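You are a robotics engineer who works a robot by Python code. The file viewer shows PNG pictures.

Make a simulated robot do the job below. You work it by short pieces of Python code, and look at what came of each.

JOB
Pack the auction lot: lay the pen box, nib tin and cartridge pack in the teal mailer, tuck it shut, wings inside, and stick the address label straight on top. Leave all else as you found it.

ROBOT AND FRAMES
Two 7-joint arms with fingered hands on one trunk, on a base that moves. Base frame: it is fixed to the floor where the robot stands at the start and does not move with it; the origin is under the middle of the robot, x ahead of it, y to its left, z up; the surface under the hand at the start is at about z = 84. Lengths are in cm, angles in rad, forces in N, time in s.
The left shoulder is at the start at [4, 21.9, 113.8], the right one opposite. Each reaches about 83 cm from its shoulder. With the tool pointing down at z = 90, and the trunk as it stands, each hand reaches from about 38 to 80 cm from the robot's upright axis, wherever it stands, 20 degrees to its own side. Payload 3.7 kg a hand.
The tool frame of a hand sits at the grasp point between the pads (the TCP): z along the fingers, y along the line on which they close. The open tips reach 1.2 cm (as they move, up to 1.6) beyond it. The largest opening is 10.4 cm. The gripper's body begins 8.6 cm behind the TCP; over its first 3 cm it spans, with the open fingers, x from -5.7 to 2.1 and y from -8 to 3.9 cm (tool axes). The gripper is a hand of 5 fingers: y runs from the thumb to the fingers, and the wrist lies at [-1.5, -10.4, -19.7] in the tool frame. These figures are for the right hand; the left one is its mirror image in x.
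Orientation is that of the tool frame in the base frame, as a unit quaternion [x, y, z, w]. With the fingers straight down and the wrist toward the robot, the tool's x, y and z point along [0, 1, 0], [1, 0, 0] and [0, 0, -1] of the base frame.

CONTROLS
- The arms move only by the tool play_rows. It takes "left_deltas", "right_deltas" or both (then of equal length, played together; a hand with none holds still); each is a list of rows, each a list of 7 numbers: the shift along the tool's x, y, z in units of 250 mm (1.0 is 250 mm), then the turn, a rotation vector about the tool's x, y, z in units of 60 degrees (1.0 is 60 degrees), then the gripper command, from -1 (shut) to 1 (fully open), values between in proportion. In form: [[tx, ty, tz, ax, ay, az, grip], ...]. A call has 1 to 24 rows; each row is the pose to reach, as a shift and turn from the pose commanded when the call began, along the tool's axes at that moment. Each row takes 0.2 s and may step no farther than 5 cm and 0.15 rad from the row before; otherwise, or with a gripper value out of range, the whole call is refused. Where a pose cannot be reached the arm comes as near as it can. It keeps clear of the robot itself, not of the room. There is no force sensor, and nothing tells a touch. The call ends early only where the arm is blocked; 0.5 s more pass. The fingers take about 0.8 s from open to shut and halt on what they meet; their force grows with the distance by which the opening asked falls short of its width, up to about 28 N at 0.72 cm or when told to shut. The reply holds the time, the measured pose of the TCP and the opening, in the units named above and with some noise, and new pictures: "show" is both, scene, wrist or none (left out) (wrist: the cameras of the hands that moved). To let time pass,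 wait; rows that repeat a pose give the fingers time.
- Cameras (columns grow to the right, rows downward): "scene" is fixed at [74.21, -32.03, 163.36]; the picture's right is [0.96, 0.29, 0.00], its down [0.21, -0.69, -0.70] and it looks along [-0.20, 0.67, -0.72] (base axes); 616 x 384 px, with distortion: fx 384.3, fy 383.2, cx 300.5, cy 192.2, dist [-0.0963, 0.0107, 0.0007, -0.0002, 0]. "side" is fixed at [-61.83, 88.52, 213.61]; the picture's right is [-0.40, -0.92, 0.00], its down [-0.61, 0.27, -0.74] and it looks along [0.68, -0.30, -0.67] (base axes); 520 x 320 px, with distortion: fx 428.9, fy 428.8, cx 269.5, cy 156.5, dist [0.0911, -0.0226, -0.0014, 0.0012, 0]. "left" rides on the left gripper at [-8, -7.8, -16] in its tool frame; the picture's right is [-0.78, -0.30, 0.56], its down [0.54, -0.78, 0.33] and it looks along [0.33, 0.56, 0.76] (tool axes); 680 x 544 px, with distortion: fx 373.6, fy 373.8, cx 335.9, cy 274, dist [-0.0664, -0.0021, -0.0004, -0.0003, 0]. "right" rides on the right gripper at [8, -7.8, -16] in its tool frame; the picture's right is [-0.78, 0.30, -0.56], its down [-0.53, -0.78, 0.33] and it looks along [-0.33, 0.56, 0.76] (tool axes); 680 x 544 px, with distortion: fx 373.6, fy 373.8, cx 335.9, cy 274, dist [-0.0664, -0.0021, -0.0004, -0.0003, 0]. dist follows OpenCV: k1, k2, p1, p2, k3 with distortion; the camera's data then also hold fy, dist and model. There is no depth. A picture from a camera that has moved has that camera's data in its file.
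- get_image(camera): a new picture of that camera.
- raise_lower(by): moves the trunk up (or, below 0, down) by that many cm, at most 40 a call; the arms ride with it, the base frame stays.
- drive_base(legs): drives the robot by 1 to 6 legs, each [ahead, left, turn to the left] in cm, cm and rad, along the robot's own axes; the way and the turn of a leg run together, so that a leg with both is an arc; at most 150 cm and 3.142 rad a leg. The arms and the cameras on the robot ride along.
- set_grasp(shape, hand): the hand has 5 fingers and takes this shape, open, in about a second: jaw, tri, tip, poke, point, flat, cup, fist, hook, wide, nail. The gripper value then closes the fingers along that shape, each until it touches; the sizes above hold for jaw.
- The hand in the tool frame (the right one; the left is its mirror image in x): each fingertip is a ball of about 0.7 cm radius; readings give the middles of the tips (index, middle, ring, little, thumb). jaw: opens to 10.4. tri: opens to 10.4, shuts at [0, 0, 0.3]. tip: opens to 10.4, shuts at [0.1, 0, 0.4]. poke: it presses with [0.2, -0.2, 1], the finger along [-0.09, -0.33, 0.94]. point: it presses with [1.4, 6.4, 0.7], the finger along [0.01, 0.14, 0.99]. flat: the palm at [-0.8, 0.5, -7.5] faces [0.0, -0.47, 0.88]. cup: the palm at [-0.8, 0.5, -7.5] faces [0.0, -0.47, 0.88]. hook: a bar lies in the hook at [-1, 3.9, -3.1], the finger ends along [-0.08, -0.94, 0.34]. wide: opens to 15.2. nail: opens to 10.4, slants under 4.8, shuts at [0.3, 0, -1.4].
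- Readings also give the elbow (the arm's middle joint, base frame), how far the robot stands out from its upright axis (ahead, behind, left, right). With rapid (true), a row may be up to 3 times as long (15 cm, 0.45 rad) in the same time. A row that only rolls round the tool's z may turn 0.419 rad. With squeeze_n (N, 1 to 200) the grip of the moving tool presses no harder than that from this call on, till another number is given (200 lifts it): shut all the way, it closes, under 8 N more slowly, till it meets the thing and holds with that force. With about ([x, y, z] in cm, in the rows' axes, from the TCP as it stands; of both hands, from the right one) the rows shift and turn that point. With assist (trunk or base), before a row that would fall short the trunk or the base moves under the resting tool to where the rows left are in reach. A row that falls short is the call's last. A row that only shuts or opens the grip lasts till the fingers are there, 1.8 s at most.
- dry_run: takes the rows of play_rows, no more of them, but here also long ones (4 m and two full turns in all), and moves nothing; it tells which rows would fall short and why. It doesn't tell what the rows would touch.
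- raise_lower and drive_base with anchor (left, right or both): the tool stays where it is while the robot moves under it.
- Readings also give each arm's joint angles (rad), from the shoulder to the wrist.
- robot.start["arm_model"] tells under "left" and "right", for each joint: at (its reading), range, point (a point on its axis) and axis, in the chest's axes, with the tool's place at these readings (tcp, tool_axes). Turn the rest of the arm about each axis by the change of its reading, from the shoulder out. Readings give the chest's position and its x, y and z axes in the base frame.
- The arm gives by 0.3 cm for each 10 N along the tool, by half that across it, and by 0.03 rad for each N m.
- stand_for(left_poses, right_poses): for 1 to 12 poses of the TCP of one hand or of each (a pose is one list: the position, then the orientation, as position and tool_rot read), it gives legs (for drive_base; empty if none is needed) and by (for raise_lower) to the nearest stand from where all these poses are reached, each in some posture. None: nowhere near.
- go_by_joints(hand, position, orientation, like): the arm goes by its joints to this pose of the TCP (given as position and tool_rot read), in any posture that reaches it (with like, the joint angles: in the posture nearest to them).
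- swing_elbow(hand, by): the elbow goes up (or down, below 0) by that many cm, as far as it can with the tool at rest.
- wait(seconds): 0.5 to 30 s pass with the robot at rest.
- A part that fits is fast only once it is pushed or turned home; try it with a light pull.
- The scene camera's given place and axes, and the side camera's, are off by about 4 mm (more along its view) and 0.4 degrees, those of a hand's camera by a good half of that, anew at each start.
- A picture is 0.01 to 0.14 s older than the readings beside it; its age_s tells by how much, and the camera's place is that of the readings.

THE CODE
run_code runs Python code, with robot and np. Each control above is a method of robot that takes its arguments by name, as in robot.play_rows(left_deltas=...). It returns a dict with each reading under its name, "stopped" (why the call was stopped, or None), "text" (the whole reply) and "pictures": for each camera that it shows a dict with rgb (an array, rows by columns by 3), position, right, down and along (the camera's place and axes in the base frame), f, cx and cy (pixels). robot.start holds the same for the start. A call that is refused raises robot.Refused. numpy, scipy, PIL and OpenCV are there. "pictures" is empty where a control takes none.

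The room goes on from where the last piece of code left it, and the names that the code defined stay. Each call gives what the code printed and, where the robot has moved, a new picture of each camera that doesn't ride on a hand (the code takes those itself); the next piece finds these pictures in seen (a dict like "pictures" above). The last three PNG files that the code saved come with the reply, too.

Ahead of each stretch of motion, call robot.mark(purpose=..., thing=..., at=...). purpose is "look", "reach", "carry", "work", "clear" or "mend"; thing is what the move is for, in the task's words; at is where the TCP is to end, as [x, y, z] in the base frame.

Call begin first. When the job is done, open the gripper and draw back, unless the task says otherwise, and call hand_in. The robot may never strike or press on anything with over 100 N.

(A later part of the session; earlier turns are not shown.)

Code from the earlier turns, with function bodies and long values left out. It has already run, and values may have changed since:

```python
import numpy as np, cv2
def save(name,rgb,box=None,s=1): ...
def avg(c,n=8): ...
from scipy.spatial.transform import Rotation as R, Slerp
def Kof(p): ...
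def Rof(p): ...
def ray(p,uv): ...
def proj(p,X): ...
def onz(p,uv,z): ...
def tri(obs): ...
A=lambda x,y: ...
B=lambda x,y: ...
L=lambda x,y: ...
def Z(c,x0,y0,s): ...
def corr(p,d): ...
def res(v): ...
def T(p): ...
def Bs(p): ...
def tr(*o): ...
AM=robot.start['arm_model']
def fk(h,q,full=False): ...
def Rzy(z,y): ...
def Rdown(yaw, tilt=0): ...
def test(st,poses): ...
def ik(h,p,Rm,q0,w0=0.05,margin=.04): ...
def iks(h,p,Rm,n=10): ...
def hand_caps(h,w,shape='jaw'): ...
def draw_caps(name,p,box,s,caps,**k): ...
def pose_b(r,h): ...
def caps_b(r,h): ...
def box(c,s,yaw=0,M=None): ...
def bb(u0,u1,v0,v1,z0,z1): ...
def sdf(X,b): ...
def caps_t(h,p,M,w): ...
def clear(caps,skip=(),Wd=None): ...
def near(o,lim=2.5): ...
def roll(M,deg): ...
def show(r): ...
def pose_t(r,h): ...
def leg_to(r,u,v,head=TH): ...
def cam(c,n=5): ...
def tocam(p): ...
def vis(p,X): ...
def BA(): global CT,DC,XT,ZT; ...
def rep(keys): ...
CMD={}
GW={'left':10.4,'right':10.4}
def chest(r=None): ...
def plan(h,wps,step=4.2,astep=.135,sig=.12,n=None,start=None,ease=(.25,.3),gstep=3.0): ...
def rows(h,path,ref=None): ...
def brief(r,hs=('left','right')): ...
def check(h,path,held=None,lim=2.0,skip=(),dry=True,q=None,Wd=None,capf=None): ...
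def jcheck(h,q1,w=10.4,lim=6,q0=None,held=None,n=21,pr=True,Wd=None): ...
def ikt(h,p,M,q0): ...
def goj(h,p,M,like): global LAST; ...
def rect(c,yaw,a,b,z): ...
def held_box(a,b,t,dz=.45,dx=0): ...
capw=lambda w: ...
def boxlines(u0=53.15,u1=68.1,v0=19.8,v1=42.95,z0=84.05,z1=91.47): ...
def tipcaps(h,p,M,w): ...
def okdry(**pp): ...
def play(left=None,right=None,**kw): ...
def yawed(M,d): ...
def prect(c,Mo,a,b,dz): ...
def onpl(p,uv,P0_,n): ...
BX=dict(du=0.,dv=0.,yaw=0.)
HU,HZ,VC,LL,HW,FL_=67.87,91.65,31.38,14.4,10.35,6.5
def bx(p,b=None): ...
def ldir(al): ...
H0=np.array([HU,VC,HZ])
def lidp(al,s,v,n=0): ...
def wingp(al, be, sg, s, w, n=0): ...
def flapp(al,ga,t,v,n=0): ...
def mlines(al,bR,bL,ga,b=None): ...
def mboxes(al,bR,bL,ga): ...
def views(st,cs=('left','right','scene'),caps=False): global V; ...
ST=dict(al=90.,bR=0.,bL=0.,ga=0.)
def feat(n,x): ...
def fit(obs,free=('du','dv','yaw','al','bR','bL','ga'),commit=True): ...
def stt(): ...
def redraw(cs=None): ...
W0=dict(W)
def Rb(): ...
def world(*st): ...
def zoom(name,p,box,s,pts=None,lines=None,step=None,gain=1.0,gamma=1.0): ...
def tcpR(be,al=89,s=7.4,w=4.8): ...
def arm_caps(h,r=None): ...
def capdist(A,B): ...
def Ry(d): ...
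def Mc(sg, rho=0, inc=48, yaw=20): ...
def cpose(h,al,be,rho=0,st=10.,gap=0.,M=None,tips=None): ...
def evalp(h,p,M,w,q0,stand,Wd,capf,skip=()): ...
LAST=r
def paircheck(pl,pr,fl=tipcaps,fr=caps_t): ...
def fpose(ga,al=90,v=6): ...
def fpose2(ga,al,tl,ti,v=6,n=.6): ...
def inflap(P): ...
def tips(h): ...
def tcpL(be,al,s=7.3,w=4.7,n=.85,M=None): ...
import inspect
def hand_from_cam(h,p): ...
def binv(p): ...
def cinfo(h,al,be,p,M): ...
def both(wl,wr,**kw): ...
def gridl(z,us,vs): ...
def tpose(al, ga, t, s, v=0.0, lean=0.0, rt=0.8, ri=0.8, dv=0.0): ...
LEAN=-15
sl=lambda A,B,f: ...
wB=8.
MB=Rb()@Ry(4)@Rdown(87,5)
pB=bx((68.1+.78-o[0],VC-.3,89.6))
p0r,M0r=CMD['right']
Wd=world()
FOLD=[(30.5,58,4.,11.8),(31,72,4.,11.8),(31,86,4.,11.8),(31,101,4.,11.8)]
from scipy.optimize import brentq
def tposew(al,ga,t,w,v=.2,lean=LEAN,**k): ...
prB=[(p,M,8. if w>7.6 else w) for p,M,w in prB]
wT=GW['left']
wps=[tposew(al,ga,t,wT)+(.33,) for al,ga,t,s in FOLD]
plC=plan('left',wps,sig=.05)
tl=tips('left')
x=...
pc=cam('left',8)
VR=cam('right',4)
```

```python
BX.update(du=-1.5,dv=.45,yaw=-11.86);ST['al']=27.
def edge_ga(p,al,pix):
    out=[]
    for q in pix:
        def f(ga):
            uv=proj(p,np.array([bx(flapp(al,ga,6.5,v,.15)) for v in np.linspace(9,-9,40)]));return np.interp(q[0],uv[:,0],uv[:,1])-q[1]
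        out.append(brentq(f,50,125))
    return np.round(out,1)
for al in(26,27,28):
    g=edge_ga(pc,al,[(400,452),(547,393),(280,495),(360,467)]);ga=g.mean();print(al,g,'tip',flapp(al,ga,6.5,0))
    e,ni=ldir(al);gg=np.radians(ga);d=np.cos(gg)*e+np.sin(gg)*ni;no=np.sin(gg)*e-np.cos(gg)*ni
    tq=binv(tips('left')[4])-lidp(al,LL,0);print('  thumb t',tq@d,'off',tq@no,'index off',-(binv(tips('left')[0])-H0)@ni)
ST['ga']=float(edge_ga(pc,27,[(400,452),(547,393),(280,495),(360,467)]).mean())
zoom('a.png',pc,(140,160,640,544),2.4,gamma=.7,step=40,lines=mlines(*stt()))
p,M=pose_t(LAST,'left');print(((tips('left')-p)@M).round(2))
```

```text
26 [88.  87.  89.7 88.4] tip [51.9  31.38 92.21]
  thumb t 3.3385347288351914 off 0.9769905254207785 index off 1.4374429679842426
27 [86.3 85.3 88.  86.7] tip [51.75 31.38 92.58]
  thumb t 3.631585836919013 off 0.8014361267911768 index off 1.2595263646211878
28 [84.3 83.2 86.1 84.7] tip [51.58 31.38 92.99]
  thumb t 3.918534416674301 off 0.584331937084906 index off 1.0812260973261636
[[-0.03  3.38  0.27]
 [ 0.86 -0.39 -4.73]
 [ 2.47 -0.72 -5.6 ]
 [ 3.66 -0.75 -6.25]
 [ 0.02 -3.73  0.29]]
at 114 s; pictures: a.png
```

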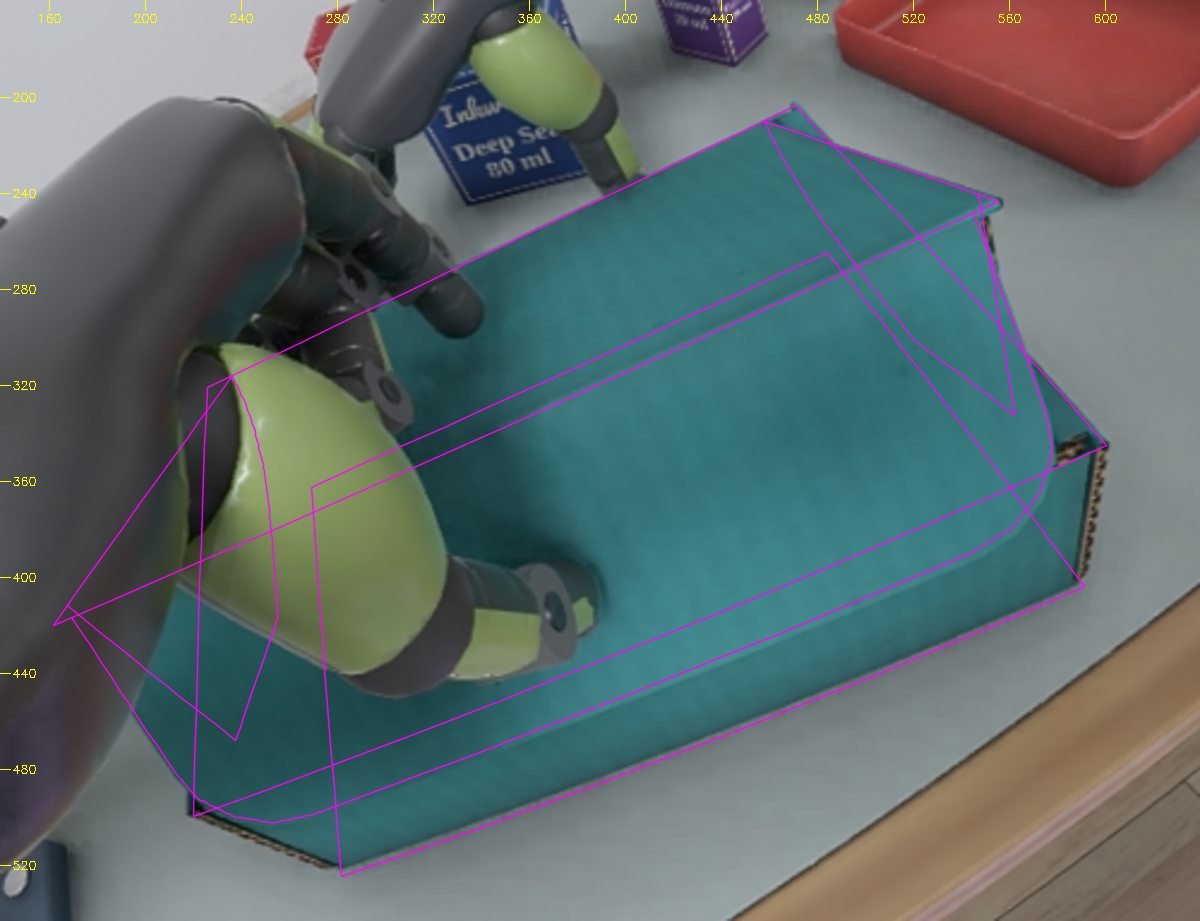

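```python
def tpose2(al,ga,t,w,off=(0,0),ri=.8,v=.25,lean=LEAN):
    Tq=flapp(al,ga,t,v,.8)+[off[0],0,off[1]];d=w+1.32
    s=brentq(lambda s:np.linalg.norm(lidp(al,s,v,ri)-Tq)-d,5,13.8);I=lidp(al,s,v,ri)
    y=Rb()@(I-Tq)/d;x=Rb()@np.array([0,1.,0]);M=np.array([x,y,np.cross(x,y)]).T@R.from_euler('y',lean,degrees=True).as_matrix()
    return bx(Tq)-M@np.array([0,-w/2-.72,.3]),M,w
thc=binv(CMD['left'][0]+CMD['left'][1]@np.array([0,-wT/2-.72,.3]));print('cmd thumb',thc,'actual',binv(tips('left')[4]))
wps=[tpose2(28.5,97,3.55,wT,(.72,.14),1.15,v=.2)+(.3,),tpose2(29,105,3.45,wT,(.8,.12),1.1,v=.2)+(.3,),tpose2(28.7,110,3.4,wT,(.85,.08),1.05,v=.2)+(.3,)]
for p,M,w,_ in wps: print(binv(p),np.degrees(np.arcsin(M[2,1])),binv(p+M@np.array([0,-w/2-.72,.3])),binv(p+M@np.array([0,w/2+.6,.3])))
print(binv(CMD['left'][0]),np.degrees(np.arcsin(CMD['left'][1][2,1])))
plD=plan('left',wps,sig=.05);print(len(plD))
r=play(left=plD)
ST.update(al=28.7,ga=110.)
views(stt(),cs=('left','side','scene'))
tl=tips('left');print(binv(tl[0]),binv(tl[4]),flapp(28.7,110,3.4,.2,.8))
```

```text
cmd thumb [53.12 31.54 95.58] actual [52.51 31.7  95.46]
[57.16 31.66 96.62] 11.668605140044292 [53.89 31.58 95.65] [60.42 31.58 97.  ]
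[57.77 31.66 96.44] 9.418429675201018 [54.46 31.58 95.6 ] [61.05 31.58 96.69]
[58.1  31.66 96.2 ] 8.560667007421406 [54.78 31.58 95.41] [61.38 31.58 96.4 ]
[56.31 31.63 96.8 ] 15.98388088105487
5
t 115.7 stopped: None
left [56.49 32.75 96.12] err [-0.22  0.12 -0.08] rot err [0.08 0.22 0.19] w 5.46 elbow [ 39.07  69.82 118.84] q [1.573, 0.607, -1.789, 2.049, 0.667, -0.997, 1.634]
   tips [[59.78, 31.96, 96.36], [55.91, 34.96, 100.37], [55.89, 36.78, 100.74], [56.09, 38.09, 101.05], [53.12, 33.26, 95.29]]
[61.24 31.65 96.36] [54.46 31.54 95.29] [53.93 31.58 95.33]
at 116 s; pictures: scene, side, a.png, b.png, c.png
```

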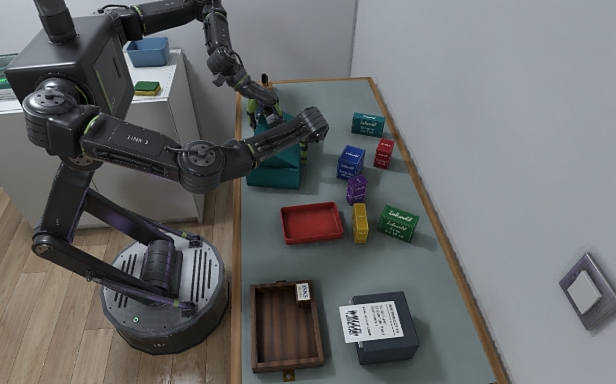

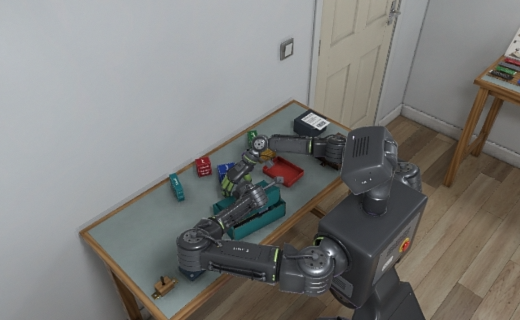

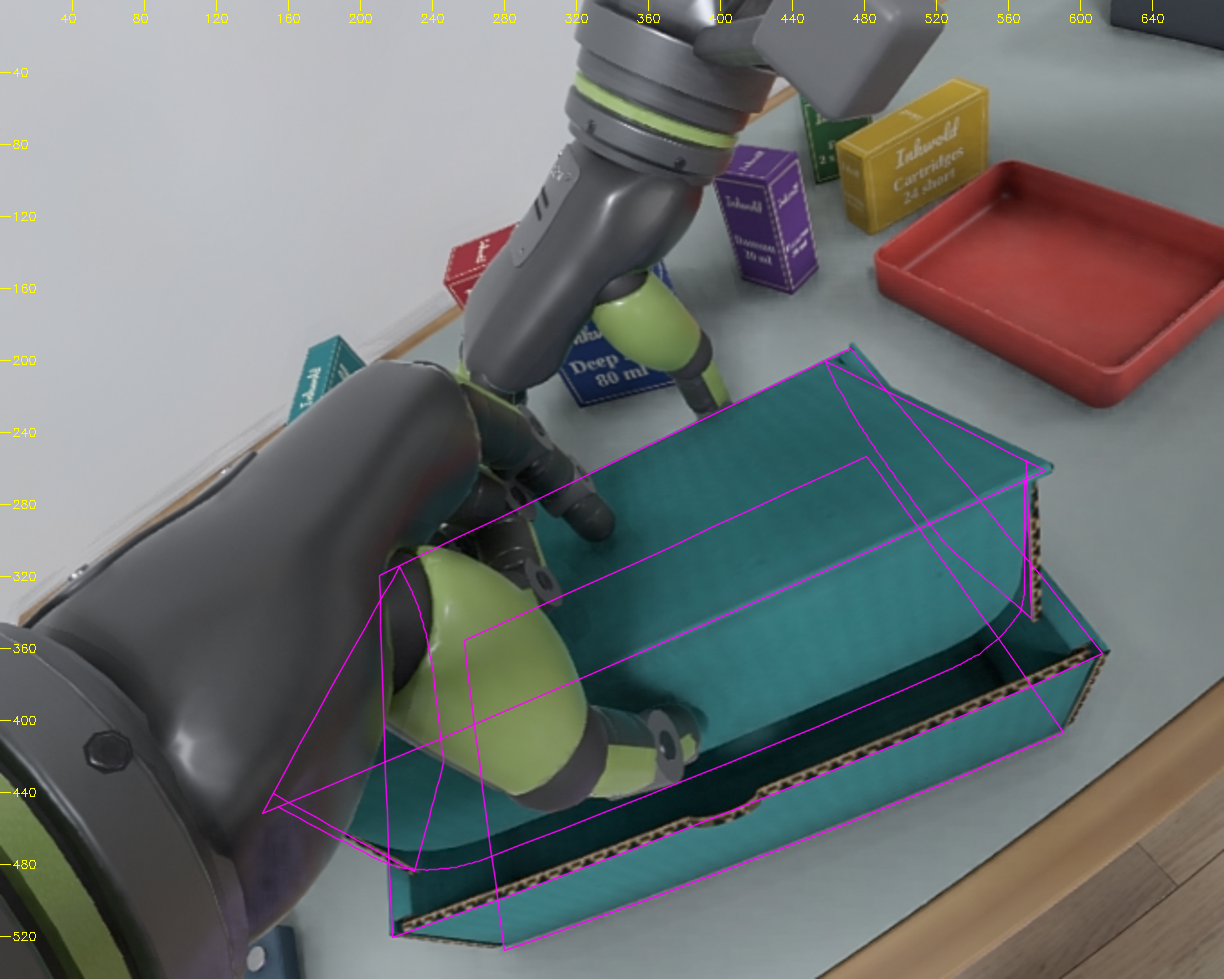

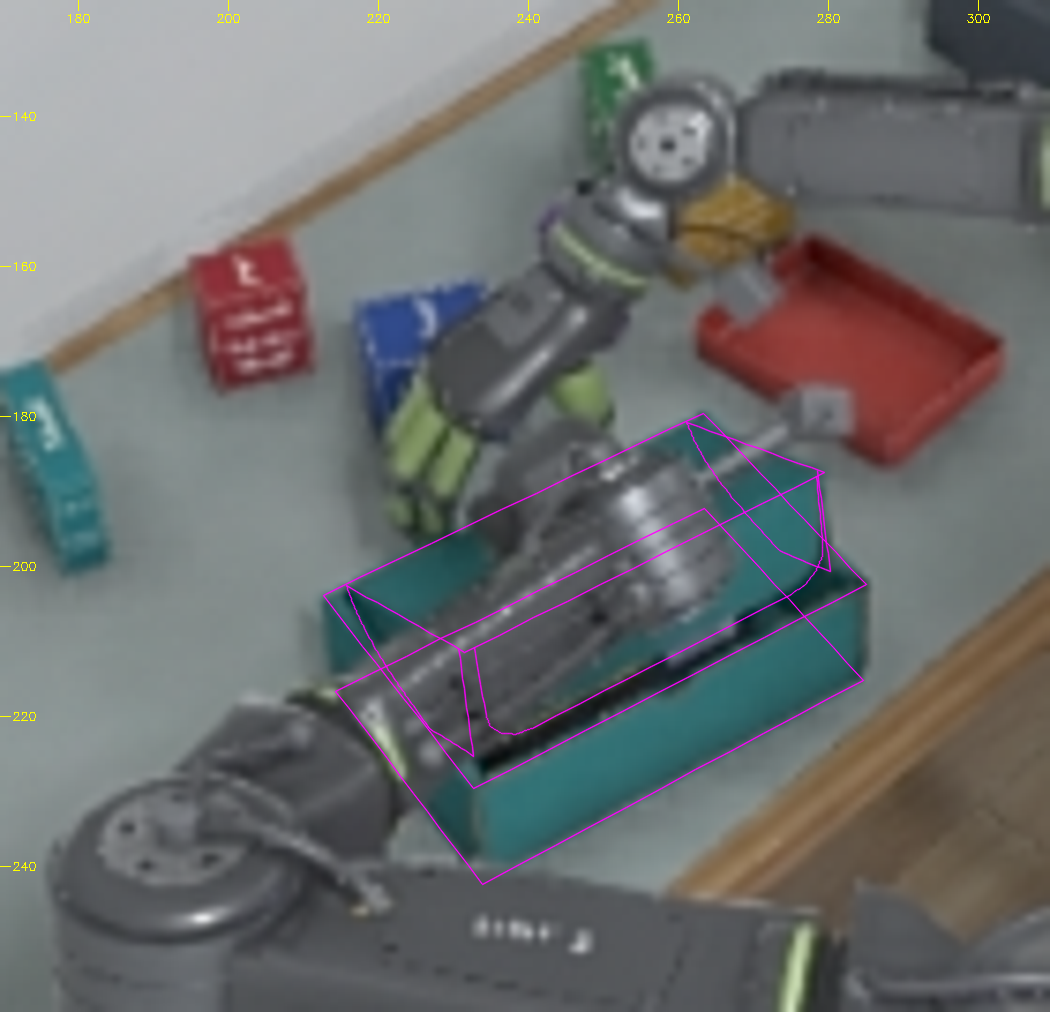

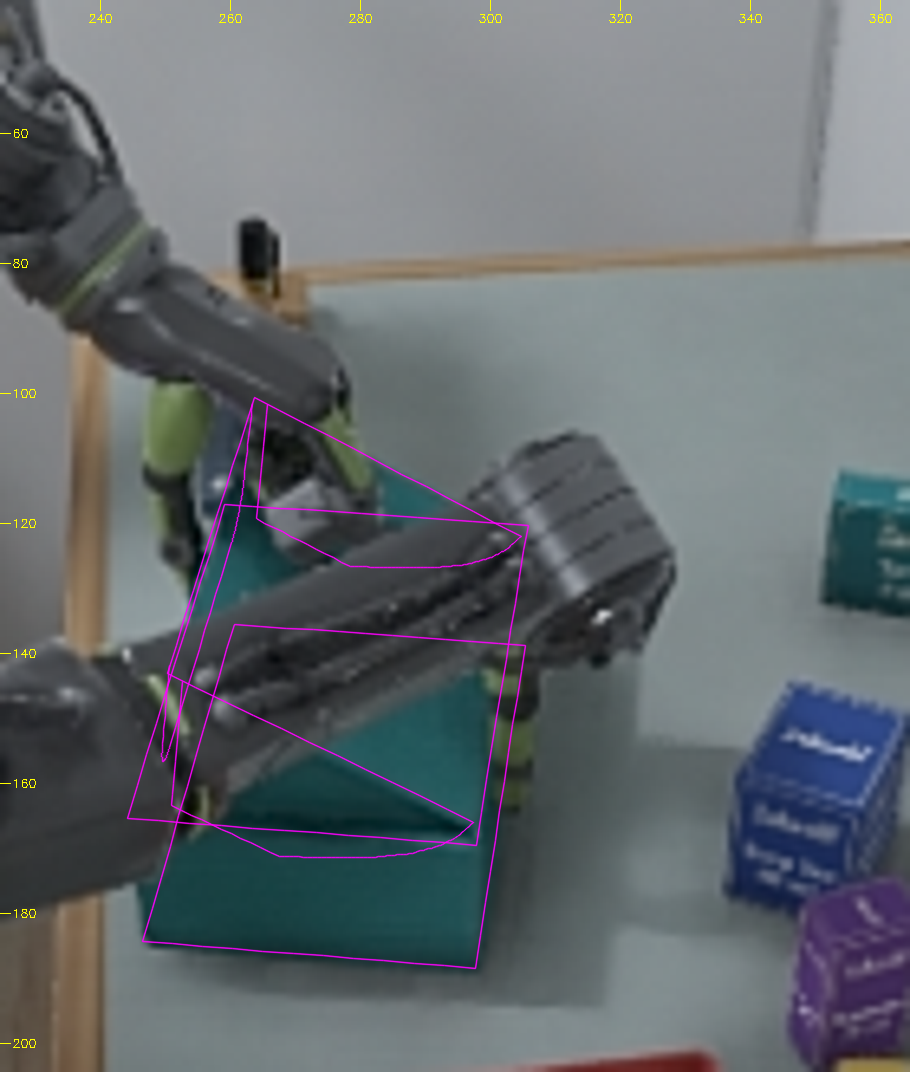

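```python
print(edge_ga(V['left'],28.7,[(790/1.8,718/1.8),(930/1.8,657/1.8)]))
def ipose(al,s,tilt,w,v=.2,ri=.8):
    t=np.radians(tilt);y=Rb()@np.array([np.cos(t),0,np.sin(t)]);x=Rb()@np.array([0,1.,0]);M=np.array([x,y,np.cross(x,y)]).T@R.from_euler('y',LEAN,degrees=True).as_matrix()
    return bx(lidp(al,s,v,ri))-M@np.array([0,w/2+.6,.3]),M,w
w1=tpose2(24,112,3.4,wT,(.25,0),.85,v=.2);w2=tpose2(18.5,105,3.3,wT,(.2,0),.7,v=.2)
I2=binv(w2[0]+w2[1]@np.array([0,wT/2+.6,.3]));s2=(I2-H0)@ldir(18.5)[0];t2=np.degrees(np.arcsin(w2[1][2,1]));print(s2,t2)
wps=[w1+(.35,),w2+(.35,),ipose(11,s2+.1,12,wT)+(.4,),ipose(3,s2+.2,2,wT)+(.35,),ipose(-2.5,s2+.25,-3,wT)+(.25,)]
plE=plan('left',wps,sig=.04);print(len(plE))
for p,M,w in plE: print(np.degrees(np.arcsin(M[2,1])).round(),binv(p+M@np.array([0,-w/2-.72,.3])),binv(p+M@np.array([0,w/2+.6,.3])))
check('left',plE,lim=3,Wd=world(0,88,88,88),capf=tipcaps,skip=('flap',));paircheck(plE,prB[-1:])
```

```text
[115.9 116.2]
8.811000832209187 18.66299335787147
14
9.0 [54.68 31.58 95.22] [61.26 31.58 96.32]
12.0 [54.39 31.58 94.74] [60.92 31.58 96.12]
15.0 [54.06 31.58 94.16] [60.52 31.58 95.85]
17.0 [53.65 31.58 93.42] [60.03 31.58 95.39]
17.0 [53.26 31.58 92.95] [59.65 31.58 94.89]
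14.0 [52.95 31.58 92.82] [59.42 31.58 94.44]
11.0 [52.71 31.58 92.75] [59.26 31.58 94.03]
8.0 [52.56 31.58 92.72] [59.16 31.58 93.7 ]
6.0 [52.42 31.58 92.71] [59.06 31.58 93.37]
3.0 [52.3  31.58 92.69] [58.96 31.58 93.04]
1.0 [52.21 31.58 92.62] [58.89 31.58 92.71]
-1.0 [52.16 31.58 92.51] [58.83 31.58 92.38]
-3.0 [52.13 31.58 92.43] [58.8  31.58 92.13]
-3.0 [52.12 31.58 92.4 ] [58.78 31.58 92.05]
left 14 rows; ik err 0.0 q end [ 1.55  0.59 -1.82  1.99  0.87 -0.97  1.54] elbow [ 39.75  69.26 118.64] 
   near {'lid': (-0.4, 'f0', 12), 'front': (0.6, 'th', 5)}
   dry: every row is in reach
pair [4.5, 5.0, 5.5, 6.1, 6.4, 6.3, 6.2, 6.1, 6.0, 5.9, 5.8, 5.7, 5.7, 5.7]
at 116 s; pictures: scene, side
```

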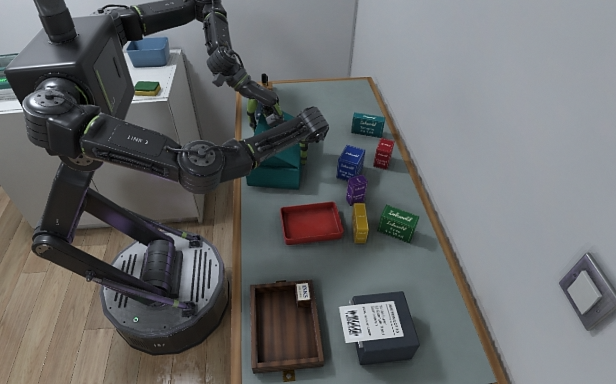

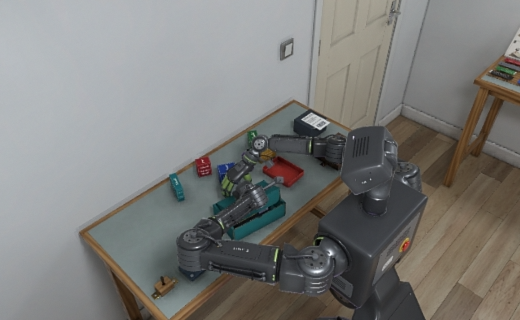

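```python
robot.mark(purpose='work',thing='lid of the teal mailer',at=Bs(plE[-1][0]).tolist())
r=play(left=plE)
ST.update(al=0.,ga=89.)
views(stt(),cs=('left','right','scene'))
tl=tips('left');print(binv(tl[0]),binv(tl[4]))
```

```text
t 119.0 stopped: None
left [54.22 33.33 92.6 ] err [0.03 0.18 0.09] rot err [-0.24 -0.27  0.03] w 5.23 elbow [ 39.28  69.45 119.35] q [1.571, 0.588, -1.836, 1.995, 0.867, -0.958, 1.559]
   tips [[57.74, 32.4, 92.06], [54.46, 35.52, 97.0], [54.54, 37.32, 97.69], [54.74, 38.6, 97.92], [50.92, 33.97, 92.47]]
[59.15 31.66 92.06] [52.16 31.79 92.47]
at 119 s; pictures: scene, side, a.png, b.png, c.png
```

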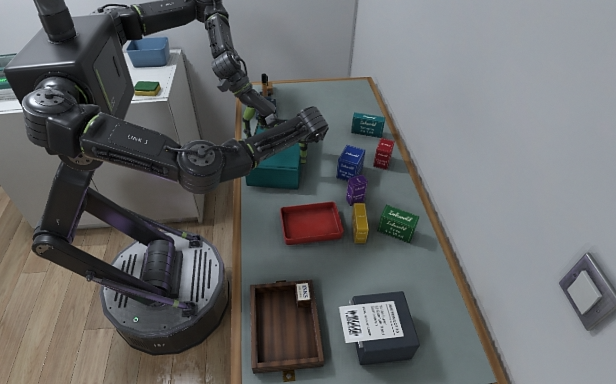

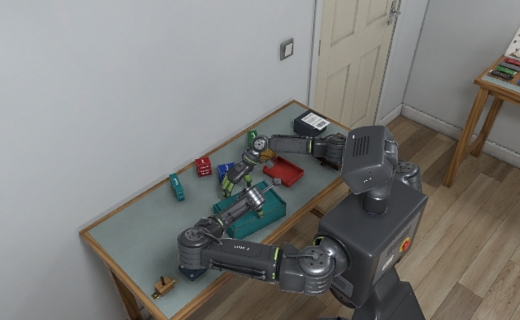

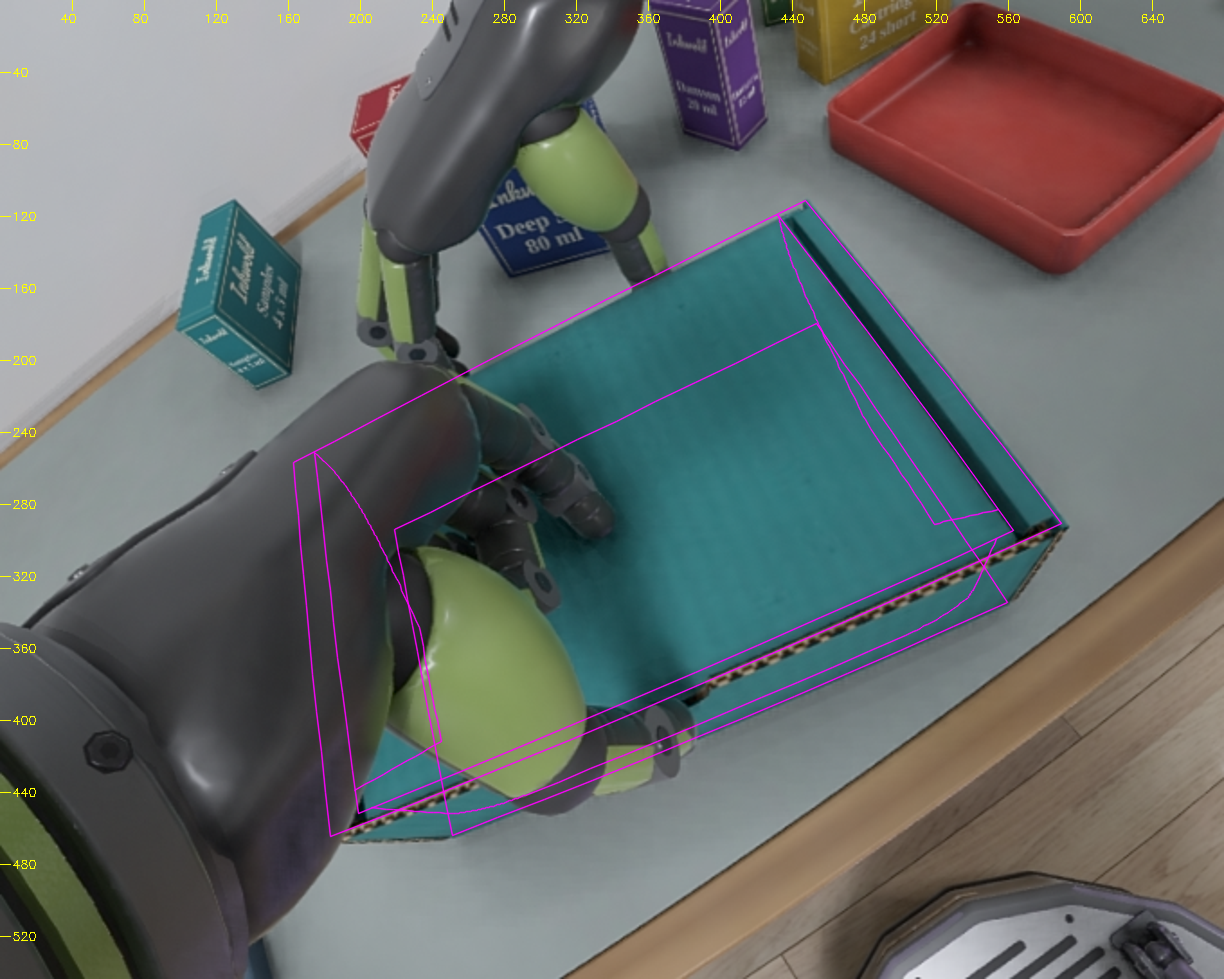

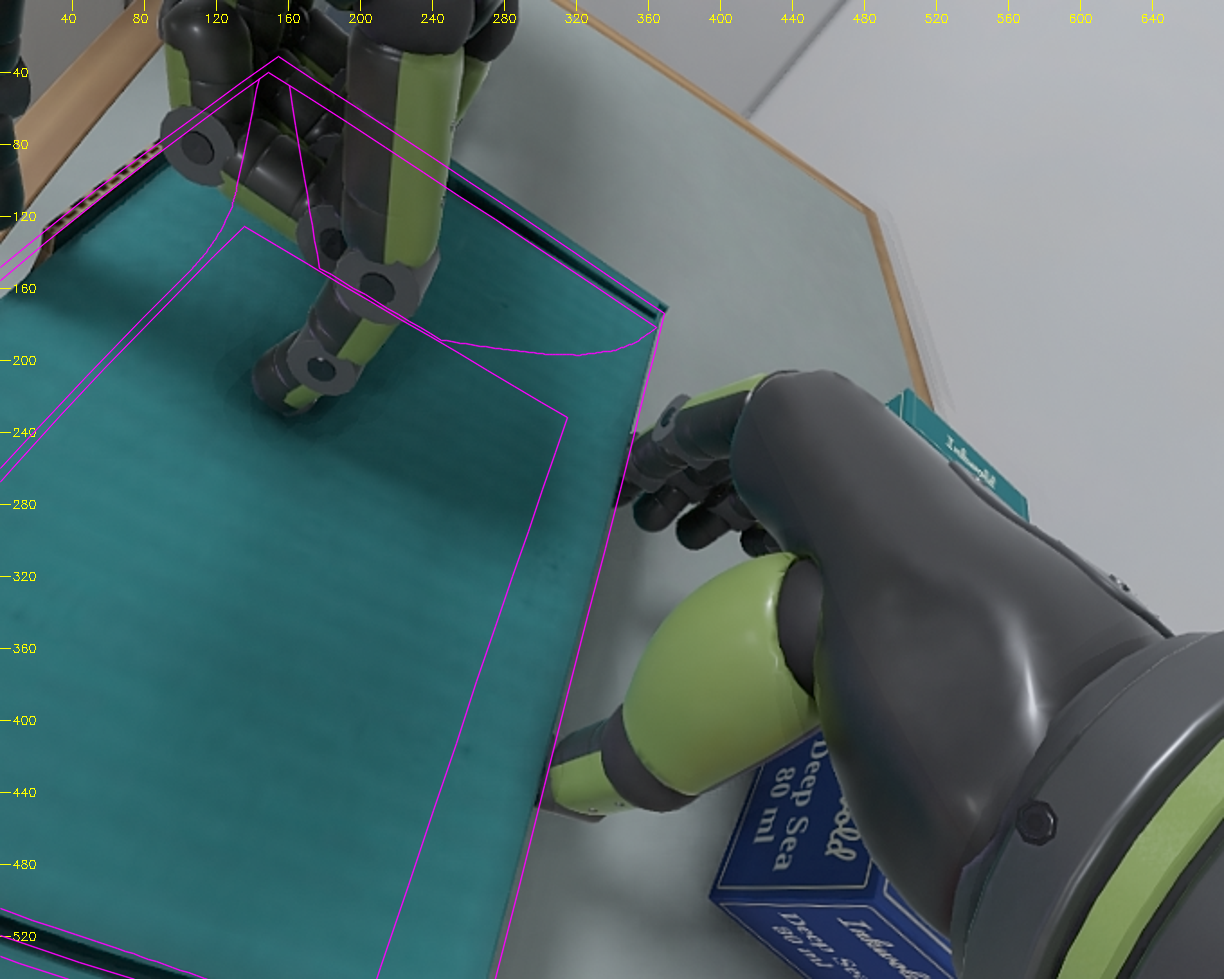

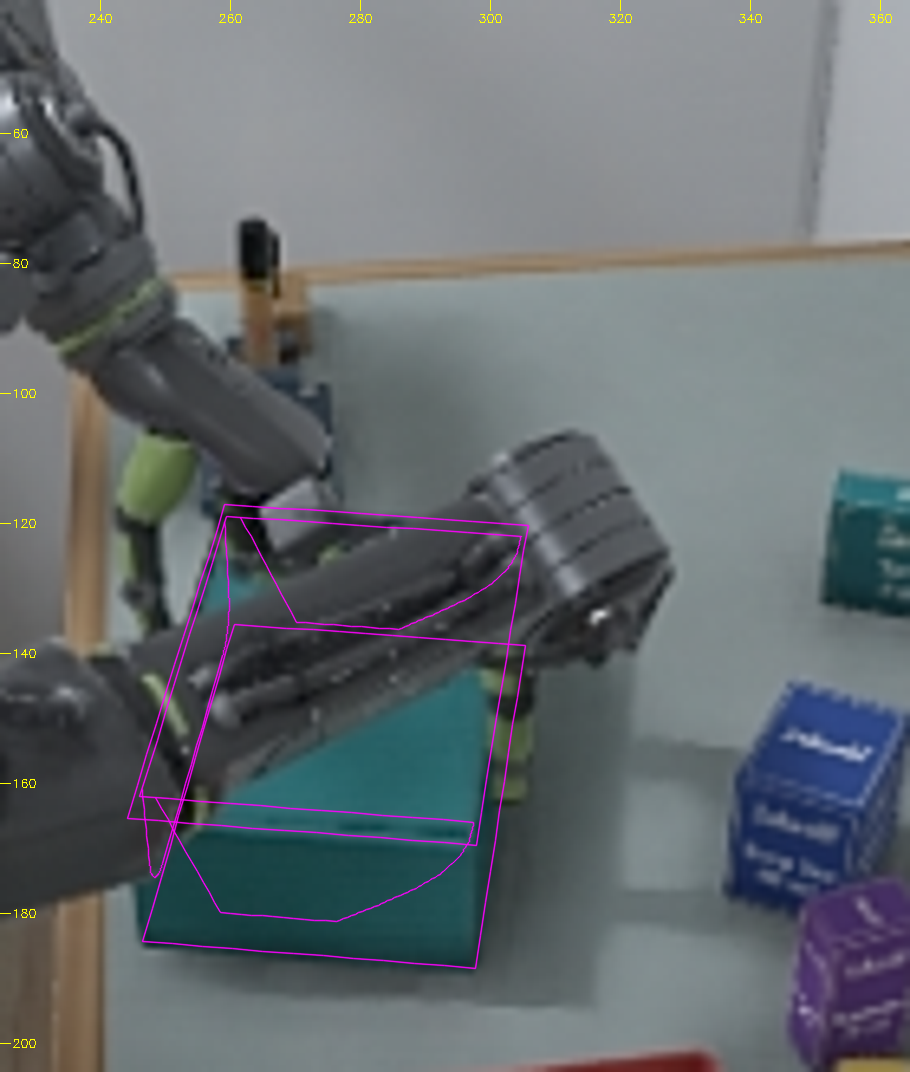

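```python
ps=cam('scene',10)
LB=[(68.3,-29.9,91.4),(79.75,-29.9,91.4),(79.75,-22.26,91.4),(68.3,-22.26,91.4),(68.3,-29.9,91.4)]
zoom('a.png',ps,(300,270,440,380),8,gamma=.8,step=20,lines=[LB])
def Mlab(pitch,yo,yaw=0):  # palm up, thumb on top; pitch: label's far end down; yo: hand turned about the label's normal
    M=Rzy([1,0,0],[0,0,-1]);return R.from_euler('z',yaw,degrees=True).as_matrix()@R.from_euler('y',pitch,degrees=True).as_matrix()@R.from_euler('z',yo,degrees=True).as_matrix()@M
c0=chest()[0];print(c0,LAST['right_joint angles'])
Wd=world(0,88,88,88)
for yo in(0,15,30):
  print('yo',yo)
  for q0 in([.93,1.1,-.95,1.03,-1.71,.81,-.2],[.93,1.1,-.95,1.03,1.43,-.81,2.8],[.93,1.1,-.95,1.03,1.43,-.81,-2.8]):
    q,cp=evalp('right',np.array([69.1,-26.1,91.4]),Mlab(17,yo),2.,np.array(q0),c0,Wd,caps_t)
    for f in np.linspace(.2,1,5):
        p=np.array([69.1,-26.1,95])*(1-f)+f*bx((55.9,VC,94.2));q,e=ikt('right',p,Mlab(17,yo,BX['yaw']*f),q)
    q,cp=evalp('right',bx((55.9,VC,94.2)),Mlab(14,yo,BX['yaw']),0.,q,c0,Wd,caps_t)
print(W0['wood'],W0['disp'],W0['inks'])
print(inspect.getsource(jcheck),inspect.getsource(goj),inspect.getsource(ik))
```

```text
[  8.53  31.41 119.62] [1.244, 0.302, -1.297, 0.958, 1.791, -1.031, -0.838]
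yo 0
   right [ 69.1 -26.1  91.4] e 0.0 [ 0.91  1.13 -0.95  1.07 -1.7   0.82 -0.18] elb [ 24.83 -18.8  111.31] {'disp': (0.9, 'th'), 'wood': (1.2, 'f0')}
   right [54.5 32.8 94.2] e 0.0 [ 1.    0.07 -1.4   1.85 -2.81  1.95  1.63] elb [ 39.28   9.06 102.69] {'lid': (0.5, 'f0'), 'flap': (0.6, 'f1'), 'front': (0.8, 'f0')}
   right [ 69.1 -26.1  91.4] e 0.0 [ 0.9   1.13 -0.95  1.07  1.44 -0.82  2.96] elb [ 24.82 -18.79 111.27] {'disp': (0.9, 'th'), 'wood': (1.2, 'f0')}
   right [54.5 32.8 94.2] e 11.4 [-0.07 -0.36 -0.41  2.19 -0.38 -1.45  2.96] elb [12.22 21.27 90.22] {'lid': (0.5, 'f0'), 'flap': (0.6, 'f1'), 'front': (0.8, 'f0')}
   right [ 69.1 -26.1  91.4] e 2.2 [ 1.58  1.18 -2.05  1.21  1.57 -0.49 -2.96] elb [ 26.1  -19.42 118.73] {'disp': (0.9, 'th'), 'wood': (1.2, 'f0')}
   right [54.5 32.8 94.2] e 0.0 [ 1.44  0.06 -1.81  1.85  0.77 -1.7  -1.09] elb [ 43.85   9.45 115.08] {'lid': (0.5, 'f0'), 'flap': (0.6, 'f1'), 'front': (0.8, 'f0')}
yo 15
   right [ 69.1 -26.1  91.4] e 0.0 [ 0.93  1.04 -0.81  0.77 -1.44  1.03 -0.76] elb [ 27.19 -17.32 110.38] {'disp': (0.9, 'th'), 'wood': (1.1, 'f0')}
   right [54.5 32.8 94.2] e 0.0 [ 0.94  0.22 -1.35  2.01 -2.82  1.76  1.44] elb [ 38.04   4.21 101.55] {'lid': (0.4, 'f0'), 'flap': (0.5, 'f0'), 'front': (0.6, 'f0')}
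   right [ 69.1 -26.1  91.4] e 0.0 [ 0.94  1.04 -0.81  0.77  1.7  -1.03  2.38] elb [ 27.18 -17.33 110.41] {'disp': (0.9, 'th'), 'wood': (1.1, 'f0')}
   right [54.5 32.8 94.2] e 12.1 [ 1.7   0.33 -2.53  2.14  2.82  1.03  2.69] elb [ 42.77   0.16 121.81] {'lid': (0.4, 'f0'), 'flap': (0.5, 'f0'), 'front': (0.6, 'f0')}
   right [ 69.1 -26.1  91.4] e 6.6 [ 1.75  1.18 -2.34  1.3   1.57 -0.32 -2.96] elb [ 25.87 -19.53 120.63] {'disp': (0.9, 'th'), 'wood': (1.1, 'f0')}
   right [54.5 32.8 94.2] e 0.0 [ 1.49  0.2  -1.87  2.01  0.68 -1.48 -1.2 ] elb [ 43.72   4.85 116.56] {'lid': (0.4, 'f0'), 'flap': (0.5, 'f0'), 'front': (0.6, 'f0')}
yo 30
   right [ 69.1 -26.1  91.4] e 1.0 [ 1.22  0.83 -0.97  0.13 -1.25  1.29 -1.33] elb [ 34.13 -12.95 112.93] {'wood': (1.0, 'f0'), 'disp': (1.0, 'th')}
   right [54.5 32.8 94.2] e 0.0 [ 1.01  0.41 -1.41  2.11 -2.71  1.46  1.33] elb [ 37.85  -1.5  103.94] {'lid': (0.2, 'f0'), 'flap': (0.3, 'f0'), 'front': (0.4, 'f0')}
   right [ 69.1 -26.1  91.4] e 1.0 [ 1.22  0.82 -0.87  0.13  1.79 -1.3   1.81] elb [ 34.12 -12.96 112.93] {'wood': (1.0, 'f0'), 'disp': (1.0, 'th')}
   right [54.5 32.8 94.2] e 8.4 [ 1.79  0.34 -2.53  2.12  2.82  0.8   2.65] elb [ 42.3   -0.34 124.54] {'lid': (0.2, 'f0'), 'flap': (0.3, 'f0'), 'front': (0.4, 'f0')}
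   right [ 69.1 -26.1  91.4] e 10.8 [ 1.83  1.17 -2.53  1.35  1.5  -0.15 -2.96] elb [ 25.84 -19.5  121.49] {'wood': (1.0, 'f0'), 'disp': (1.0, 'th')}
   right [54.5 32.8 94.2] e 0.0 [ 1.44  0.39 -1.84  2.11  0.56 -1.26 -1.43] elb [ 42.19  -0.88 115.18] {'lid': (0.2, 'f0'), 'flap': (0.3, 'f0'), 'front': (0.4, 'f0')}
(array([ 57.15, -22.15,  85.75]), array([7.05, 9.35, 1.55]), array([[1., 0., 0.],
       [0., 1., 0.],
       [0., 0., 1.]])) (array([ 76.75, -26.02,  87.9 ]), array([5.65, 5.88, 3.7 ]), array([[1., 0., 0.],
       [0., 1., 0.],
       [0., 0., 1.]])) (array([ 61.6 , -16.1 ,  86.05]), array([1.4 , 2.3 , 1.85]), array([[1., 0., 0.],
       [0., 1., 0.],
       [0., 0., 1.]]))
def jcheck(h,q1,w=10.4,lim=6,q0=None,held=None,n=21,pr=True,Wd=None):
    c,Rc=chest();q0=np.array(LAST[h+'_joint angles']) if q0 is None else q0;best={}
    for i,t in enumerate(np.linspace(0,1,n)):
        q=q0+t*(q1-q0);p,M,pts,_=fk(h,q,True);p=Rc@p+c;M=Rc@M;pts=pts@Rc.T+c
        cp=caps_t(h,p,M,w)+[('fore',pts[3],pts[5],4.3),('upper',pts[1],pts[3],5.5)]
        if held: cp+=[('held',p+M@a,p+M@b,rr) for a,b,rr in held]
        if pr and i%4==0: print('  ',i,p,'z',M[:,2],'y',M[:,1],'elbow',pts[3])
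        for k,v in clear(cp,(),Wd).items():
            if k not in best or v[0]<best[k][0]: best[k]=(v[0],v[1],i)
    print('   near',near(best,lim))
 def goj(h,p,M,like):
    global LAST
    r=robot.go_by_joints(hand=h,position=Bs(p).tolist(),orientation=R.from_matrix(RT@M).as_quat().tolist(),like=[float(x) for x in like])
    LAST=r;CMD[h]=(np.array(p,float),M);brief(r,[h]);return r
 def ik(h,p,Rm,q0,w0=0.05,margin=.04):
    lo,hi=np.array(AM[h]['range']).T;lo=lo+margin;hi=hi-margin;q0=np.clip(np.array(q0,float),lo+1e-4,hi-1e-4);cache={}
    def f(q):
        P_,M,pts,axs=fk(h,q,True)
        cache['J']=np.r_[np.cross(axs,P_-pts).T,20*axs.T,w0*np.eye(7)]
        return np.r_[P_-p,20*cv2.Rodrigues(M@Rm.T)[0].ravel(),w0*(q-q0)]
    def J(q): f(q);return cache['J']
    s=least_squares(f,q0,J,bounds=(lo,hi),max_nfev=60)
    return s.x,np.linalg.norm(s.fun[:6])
at 119 s; pictures: a.png
```

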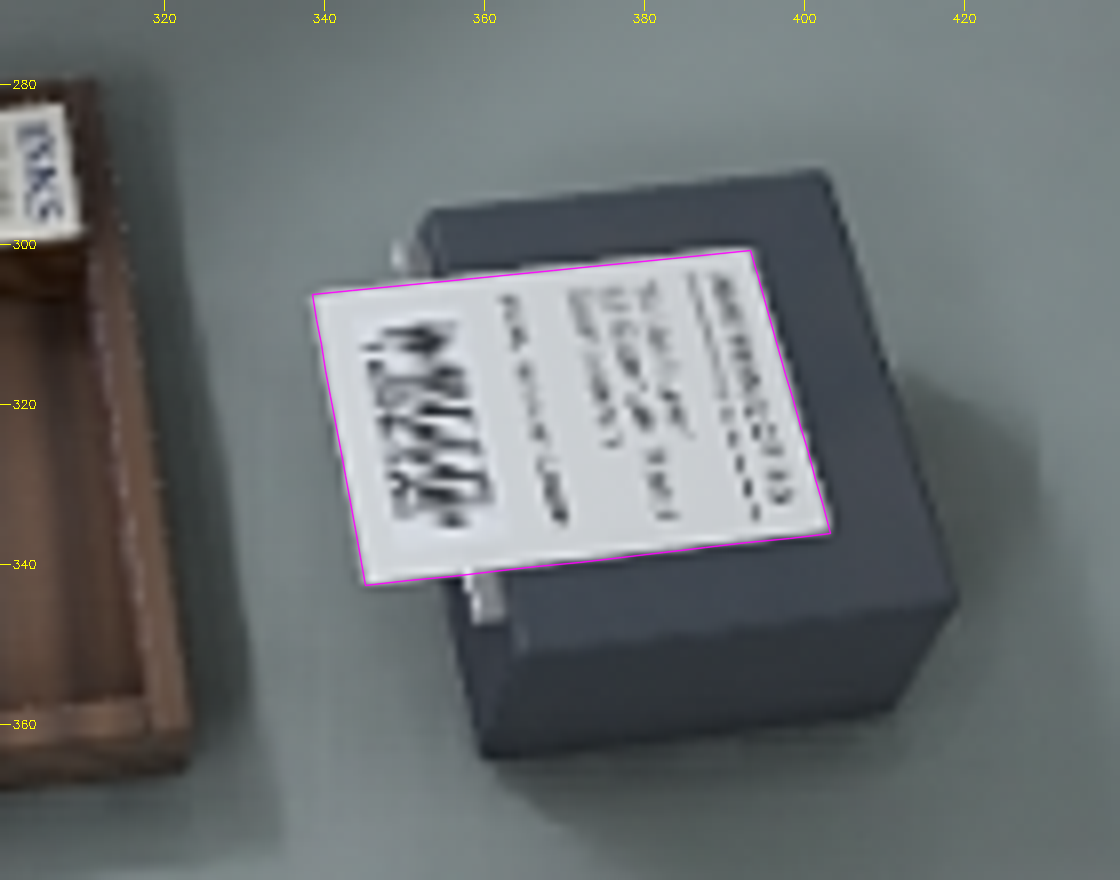

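```python
lo_,hi_=np.array(AM['right']['range']).T
def scan(p,M,c,seeds,h='right'):
    out=[]
    for s in seeds:
        q,e=ik(h,np.array(p)-c,M,s,w0=.02,margin=.01)
        if e<.05: out.append((min((q-lo_).min(),(hi_-q).min()),q,fk(h,q,True)[2][3]+c))
    return out
seeds=[np.array([q1,.2,q3,1.9,-2.4,1.7,1.4]) for q1,q3 in[(.3,-.4),(.5,-.7),(.7,-1.),(.9,-1.3),(1.2,-1.6)]]
for dc in[(0,0,0),(0,0,-8),(0,0,8),(0,15,0),(-6,15,0),(-6,0,0)]:
  for yo in(10,20,30):
    o=scan(bx((55.9,VC,94.2)),Mlab(14,yo,BX['yaw']),c0+dc,seeds);o.sort(key=lambda t:-t[0])
    print(dc,yo,[(round(m,2),q,el) for m,q,el in o[:1]])
print('pickup')
seeds2=[np.array([q1,1.,q3,.9,-1.5,1.,-.7]) for q1,q3 in[(.5,-.3),(.7,-.6),(.9,-.9),(1.2,-1.3)]]
for dc in[(0,0,0),(0,0,-8)]:
  for yo in(10,20,25,30):
    o=scan((69.1,-26.1,91.4),Mlab(17,yo),c0+dc,seeds2);o.sort(key=lambda t:-t[0])
    print(dc,yo,[(round(m,2),q,el) for m,q,el in o[:1]])
```

```text
(0, 0, 0) 10 [(np.float64(0.23), array([ 1.19,  0.19, -1.59,  1.96, -2.63,  1.73,  1.74]), array([ 41.69,   5.23, 108.  ]))]
(0, 0, 0) 20 [(np.float64(0.23), array([ 1.22,  0.3 , -1.62,  2.05, -2.64,  1.56,  1.65]), array([ 41.35,   1.73, 108.91]))]
(0, 0, 0) 30 [(np.float64(0.23), array([ 1.25,  0.42, -1.66,  2.11, -2.63,  1.36,  1.55]), array([ 40.66,  -1.75, 110.14]))]
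(0, 0, -8) 10 [(np.float64(0.13), array([ 1.3 ,  0.17, -1.43,  2.02, -2.47,  1.87,  1.69]), array([ 42.97,   5.93, 103.61]))]
(0, 0, -8) 20 [(np.float64(0.29), array([ 1.29,  0.28, -1.42,  2.12, -2.47,  1.72,  1.56]), array([ 42.33,   2.39, 103.45]))]
(0, 0, -8) 30 [(np.float64(0.33), array([ 1.28,  0.4 , -1.4 ,  2.18, -2.45,  1.54,  1.42]), array([ 41.22,  -1.25, 103.31]))]
(0, 0, 8) 10 [(np.float64(0.13), array([ 1.14,  0.18, -1.78,  1.84, -2.73,  1.56,  1.85]), array([ 40.98,   5.58, 114.23]))]
(0, 0, 8) 20 [(np.float64(0.12), array([ 1.23,  0.26, -1.89,  1.92, -2.74,  1.37,  1.83]), array([ 41.57,   2.84, 116.79]))]
(0, 0, 8) 30 [(np.float64(0.08), array([ 1.32,  0.34, -1.99,  1.98, -2.78,  1.15,  1.81]), array([ 41.77,   0.37, 119.38]))]
(0, 15, 0) 10 [(np.float64(0.23), array([ 1.25,  0.71, -1.65,  2.27, -2.63,  1.53,  1.67]), array([ 36.4 ,   5.09, 111.44]))]
(0, 15, 0) 20 [(np.float64(0.2), array([ 1.15,  0.84, -1.55,  2.31, -2.65,  1.34,  1.46]), array([ 33.08,   1.94, 110.45]))]
(0, 15, 0) 30 [(np.float64(0.2), array([ 0.4 ,  0.7 , -0.67,  2.31, -2.64,  1.4 ,  0.74]), array([23.65,  4.74, 97.2 ]))]
(-6, 15, 0) 10 [(np.float64(0.29), array([ 1.23,  0.68, -1.55,  2.07, -2.58,  1.42,  1.52]), array([ 30.85,   5.88, 111.  ]))]
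(-6, 15, 0) 20 [(np.float64(0.31), array([ 1.17,  0.79, -1.49,  2.1 , -2.56,  1.23,  1.33]), array([ 28.35,   3.13, 110.57]))]
(-6, 15, 0) 30 [(np.float64(0.39), array([ 1.16,  0.89, -1.48,  2.1 , -2.47,  1.02,  1.13]), array([ 26.2 ,   0.85, 111.25]))]
(-6, 0, 0) 10 [(np.float64(0.26), array([ 1.22,  0.2 , -1.54,  1.78, -2.6 ,  1.59,  1.6 ]), array([ 35.96,   5.02, 108.78]))]
(-6, 0, 0) 20 [(np.float64(0.26), array([ 1.2 ,  0.31, -1.53,  1.87, -2.61,  1.44,  1.48]), array([ 35.19,   1.63, 108.55]))]
(-6, 0, 0) 30 [(np.float64(0.29), array([ 1.2 ,  0.41, -1.53,  1.92, -2.58,  1.25,  1.34]), array([ 34.25,  -1.6 , 108.85]))]
pickup
(0, 0, 0) 10 [(np.float64(0.86), array([ 1.07,  1.13, -1.2 ,  0.89, -1.29,  0.84, -0.6 ]), array([ 26.15, -18.62, 112.96]))]
(0, 0, 0) 20 [(np.float64(0.56), array([ 1.1 ,  1.02, -1.09,  0.59, -1.17,  1.06, -0.97]), array([ 29.06, -16.75, 112.11]))]
(0, 0, 0) 25 [(np.float64(0.21), array([ 1.19,  0.87, -1.03,  0.25, -1.2 ,  1.23, -1.22]), array([ 33.  , -13.88, 112.5 ]))]
(0, 0, 0) 30 []
(0, 0, -8) 10 [(np.float64(0.96), array([ 1.24,  1.2 , -1.21,  0.99, -1.38,  0.99, -0.47]), array([ 25.24, -19.6 , 107.97]))]
(0, 0, -8) 20 [(np.float64(0.7), array([ 1.26,  1.11, -1.15,  0.74, -1.24,  1.16, -0.81]), array([ 27.7 , -18.31, 107.54]))]
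(0, 0, -8) 25 [(np.float64(0.5), array([ 1.3 ,  1.03, -1.11,  0.54, -1.23,  1.28, -0.99]), array([ 29.96, -16.93, 107.56]))]
(0, 0, -8) 30 []
at 119 s; pictures: none, as the robot has not moved
```

```python
YO=15
ST.update(al=-2.,ga=88.);Wd=world()
pPl,MPl=bx((56.1,VC,94.2)),Mlab(14,YO,BX['yaw'])
qPl=scan(pPl,MPl,c0,seeds[3:4])[0][1];print(qPl)
def armc(h,q):
    pts=fk(h,q,True)[2]+c0;return [('fore',pts[3],pts[5],4.3),('upper',pts[1],pts[3],5.5)]
cR=caps_t('right',pPl,MPl,0)+armc('right',qPl)
qL=np.array(LAST['left_joint angles'])
for yaw,tilt in[(-50,10),(-60,15),(-70,15),(-78,20),(-90,25)]:
    M=Rb()@Rdown(yaw,tilt);p=bx((64.5,VC,92.4))-M@np.array([.25,1.7,.4])
    q,cp=evalp('left',p,M,2,qL,c0,Wd,caps_t);print(yaw,tilt,capdist(cp,cR))
MG=Mlab(17,YO);pG=np.array([69.15,-26.08,91.4]);pGp=pG-5*MG[:,2]+[0,0,.3]
qG,e=ikt('right',pGp,MG,np.array([1.,1.05,-1.,1.,-1.4,.9,-.7]));print(pGp,qG,e)
p0r,M0r=CMD['right']
pLift=p0r+Rb()@[.3,-5,10.5];MLift=M0r
prF=plan('right',[(p0r+Rb()@[.8,0,1.5],M0r,8,.7),(p0r+Rb()@[.9,-.5,6],M0r,6.),(pLift,MLift,3.)],sig=.06)
q1=check('right',prF,lim=3,Wd=Wd)
jcheck('right',qG,w=3,q0=q1,Wd=Wd)
```

```text
[ 1.17  0.25 -1.56  2.01 -2.66  1.66  1.65]
   left [61.87 32.45 92.5 ] e 0.0 [ 1.37  0.58 -1.59  1.57  1.49 -0.63 -0.13] elb [ 39.52  68.67 114.16] {'lid': (-0.6, 'th'), 'back': (1.0, 'f2')}
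-50 10 (3.6, 'cam', 'wrist')
   left [62.14 32.62 92.35] e 0.0 [ 1.16  0.56 -1.29  1.47  1.68 -0.77 -0.6 ] elb [ 38.16  68.34 109.11] {'lid': (-0.9, 'th'), 'back': (0.8, 'f2')}
-60 15 (4.5, 'th', 'th')
   left [62.42 32.73 92.35] e 0.0 [ 1.8   0.34 -2.4   1.31  0.22  0.57  1.4 ] elb [ 42.27  62.4  125.23] {'lid': (-0.9, 'th'), 'back': (0.7, 'f2')}
-70 15 (5.4, 'f0', 'th')
   left [62.66 32.77 92.19] e 0.0 [ 1.69  0.35 -2.31  1.15  0.17  0.79  1.31] elb [ 42.63  62.56 122.14] {'lid': (-0.7, 'th'), 'back': (0.6, 'f2')}
-78 20 (5.3, 'f0', 'th')
   left [63.02 32.76 92.04] e 0.0 [ 1.56  0.25 -2.25  0.81  0.15  1.16  1.22] elb [ 43.5   59.41 118.26] {'lid': (-0.8, 'th'), 'back': (0.6, 'f2')}
-90 25 (5.3, 'f0', 'th')
[ 64.53 -27.37  93.11] [ 0.89  1.26 -0.97  1.   -1.24  0.94 -0.72] 3.2997035149937685e-05
right 5 rows; ik err 0.0 q end [ 1.39  0.46 -1.25  1.12  1.84 -1.19 -0.73] elbow [ 41.49  -2.92 115.04] 
   near {'back': (0.1, 'f0', 0), 'lid': (0.4, 'f0', 0)}
   dry: every row is in reach
   0 [ 66.49  24.9  100.1 ] z [-0.05  0.1  -0.99] y [0.26 0.96 0.08] elbow [ 41.49  -2.92 115.04]
   4 [80.29  7.26 97.99] z [ 0.49 -0.26 -0.84] y [0.55 0.83 0.06] elbow [ 38.65  -7.5  112.9 ]
   8 [ 84.8   -9.12 103.56] z [ 0.76 -0.57 -0.3 ] y [ 0.59  0.81 -0.02] elbow [ 35.03 -11.64 111.54]
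   12 [ 82.48 -16.31 108.2 ] z [ 0.87 -0.43  0.23] y [ 0.48  0.8  -0.36] elbow [ 30.88 -15.23 111.13]
   16 [ 76.41 -18.97 103.67] z [0.97 0.03 0.26] y [ 0.2   0.53 -0.82] elbow [ 26.45 -18.18 111.74]
   20 [ 64.54 -27.38  93.11] z [ 0.92  0.26 -0.28] y [-0.29 -0.   -0.96] elbow [ 22.03 -20.41 113.41]
   near {'disp': (2.3, 'f0', 19), 'wood': (2.5, 'f0', 20), 'purple': (4.2, 'f0', 3), 'inks': (5.1, 'f3', 19), 'table': (5.7, 'f0', 20)}
at 119 s; pictures: scene, side
```

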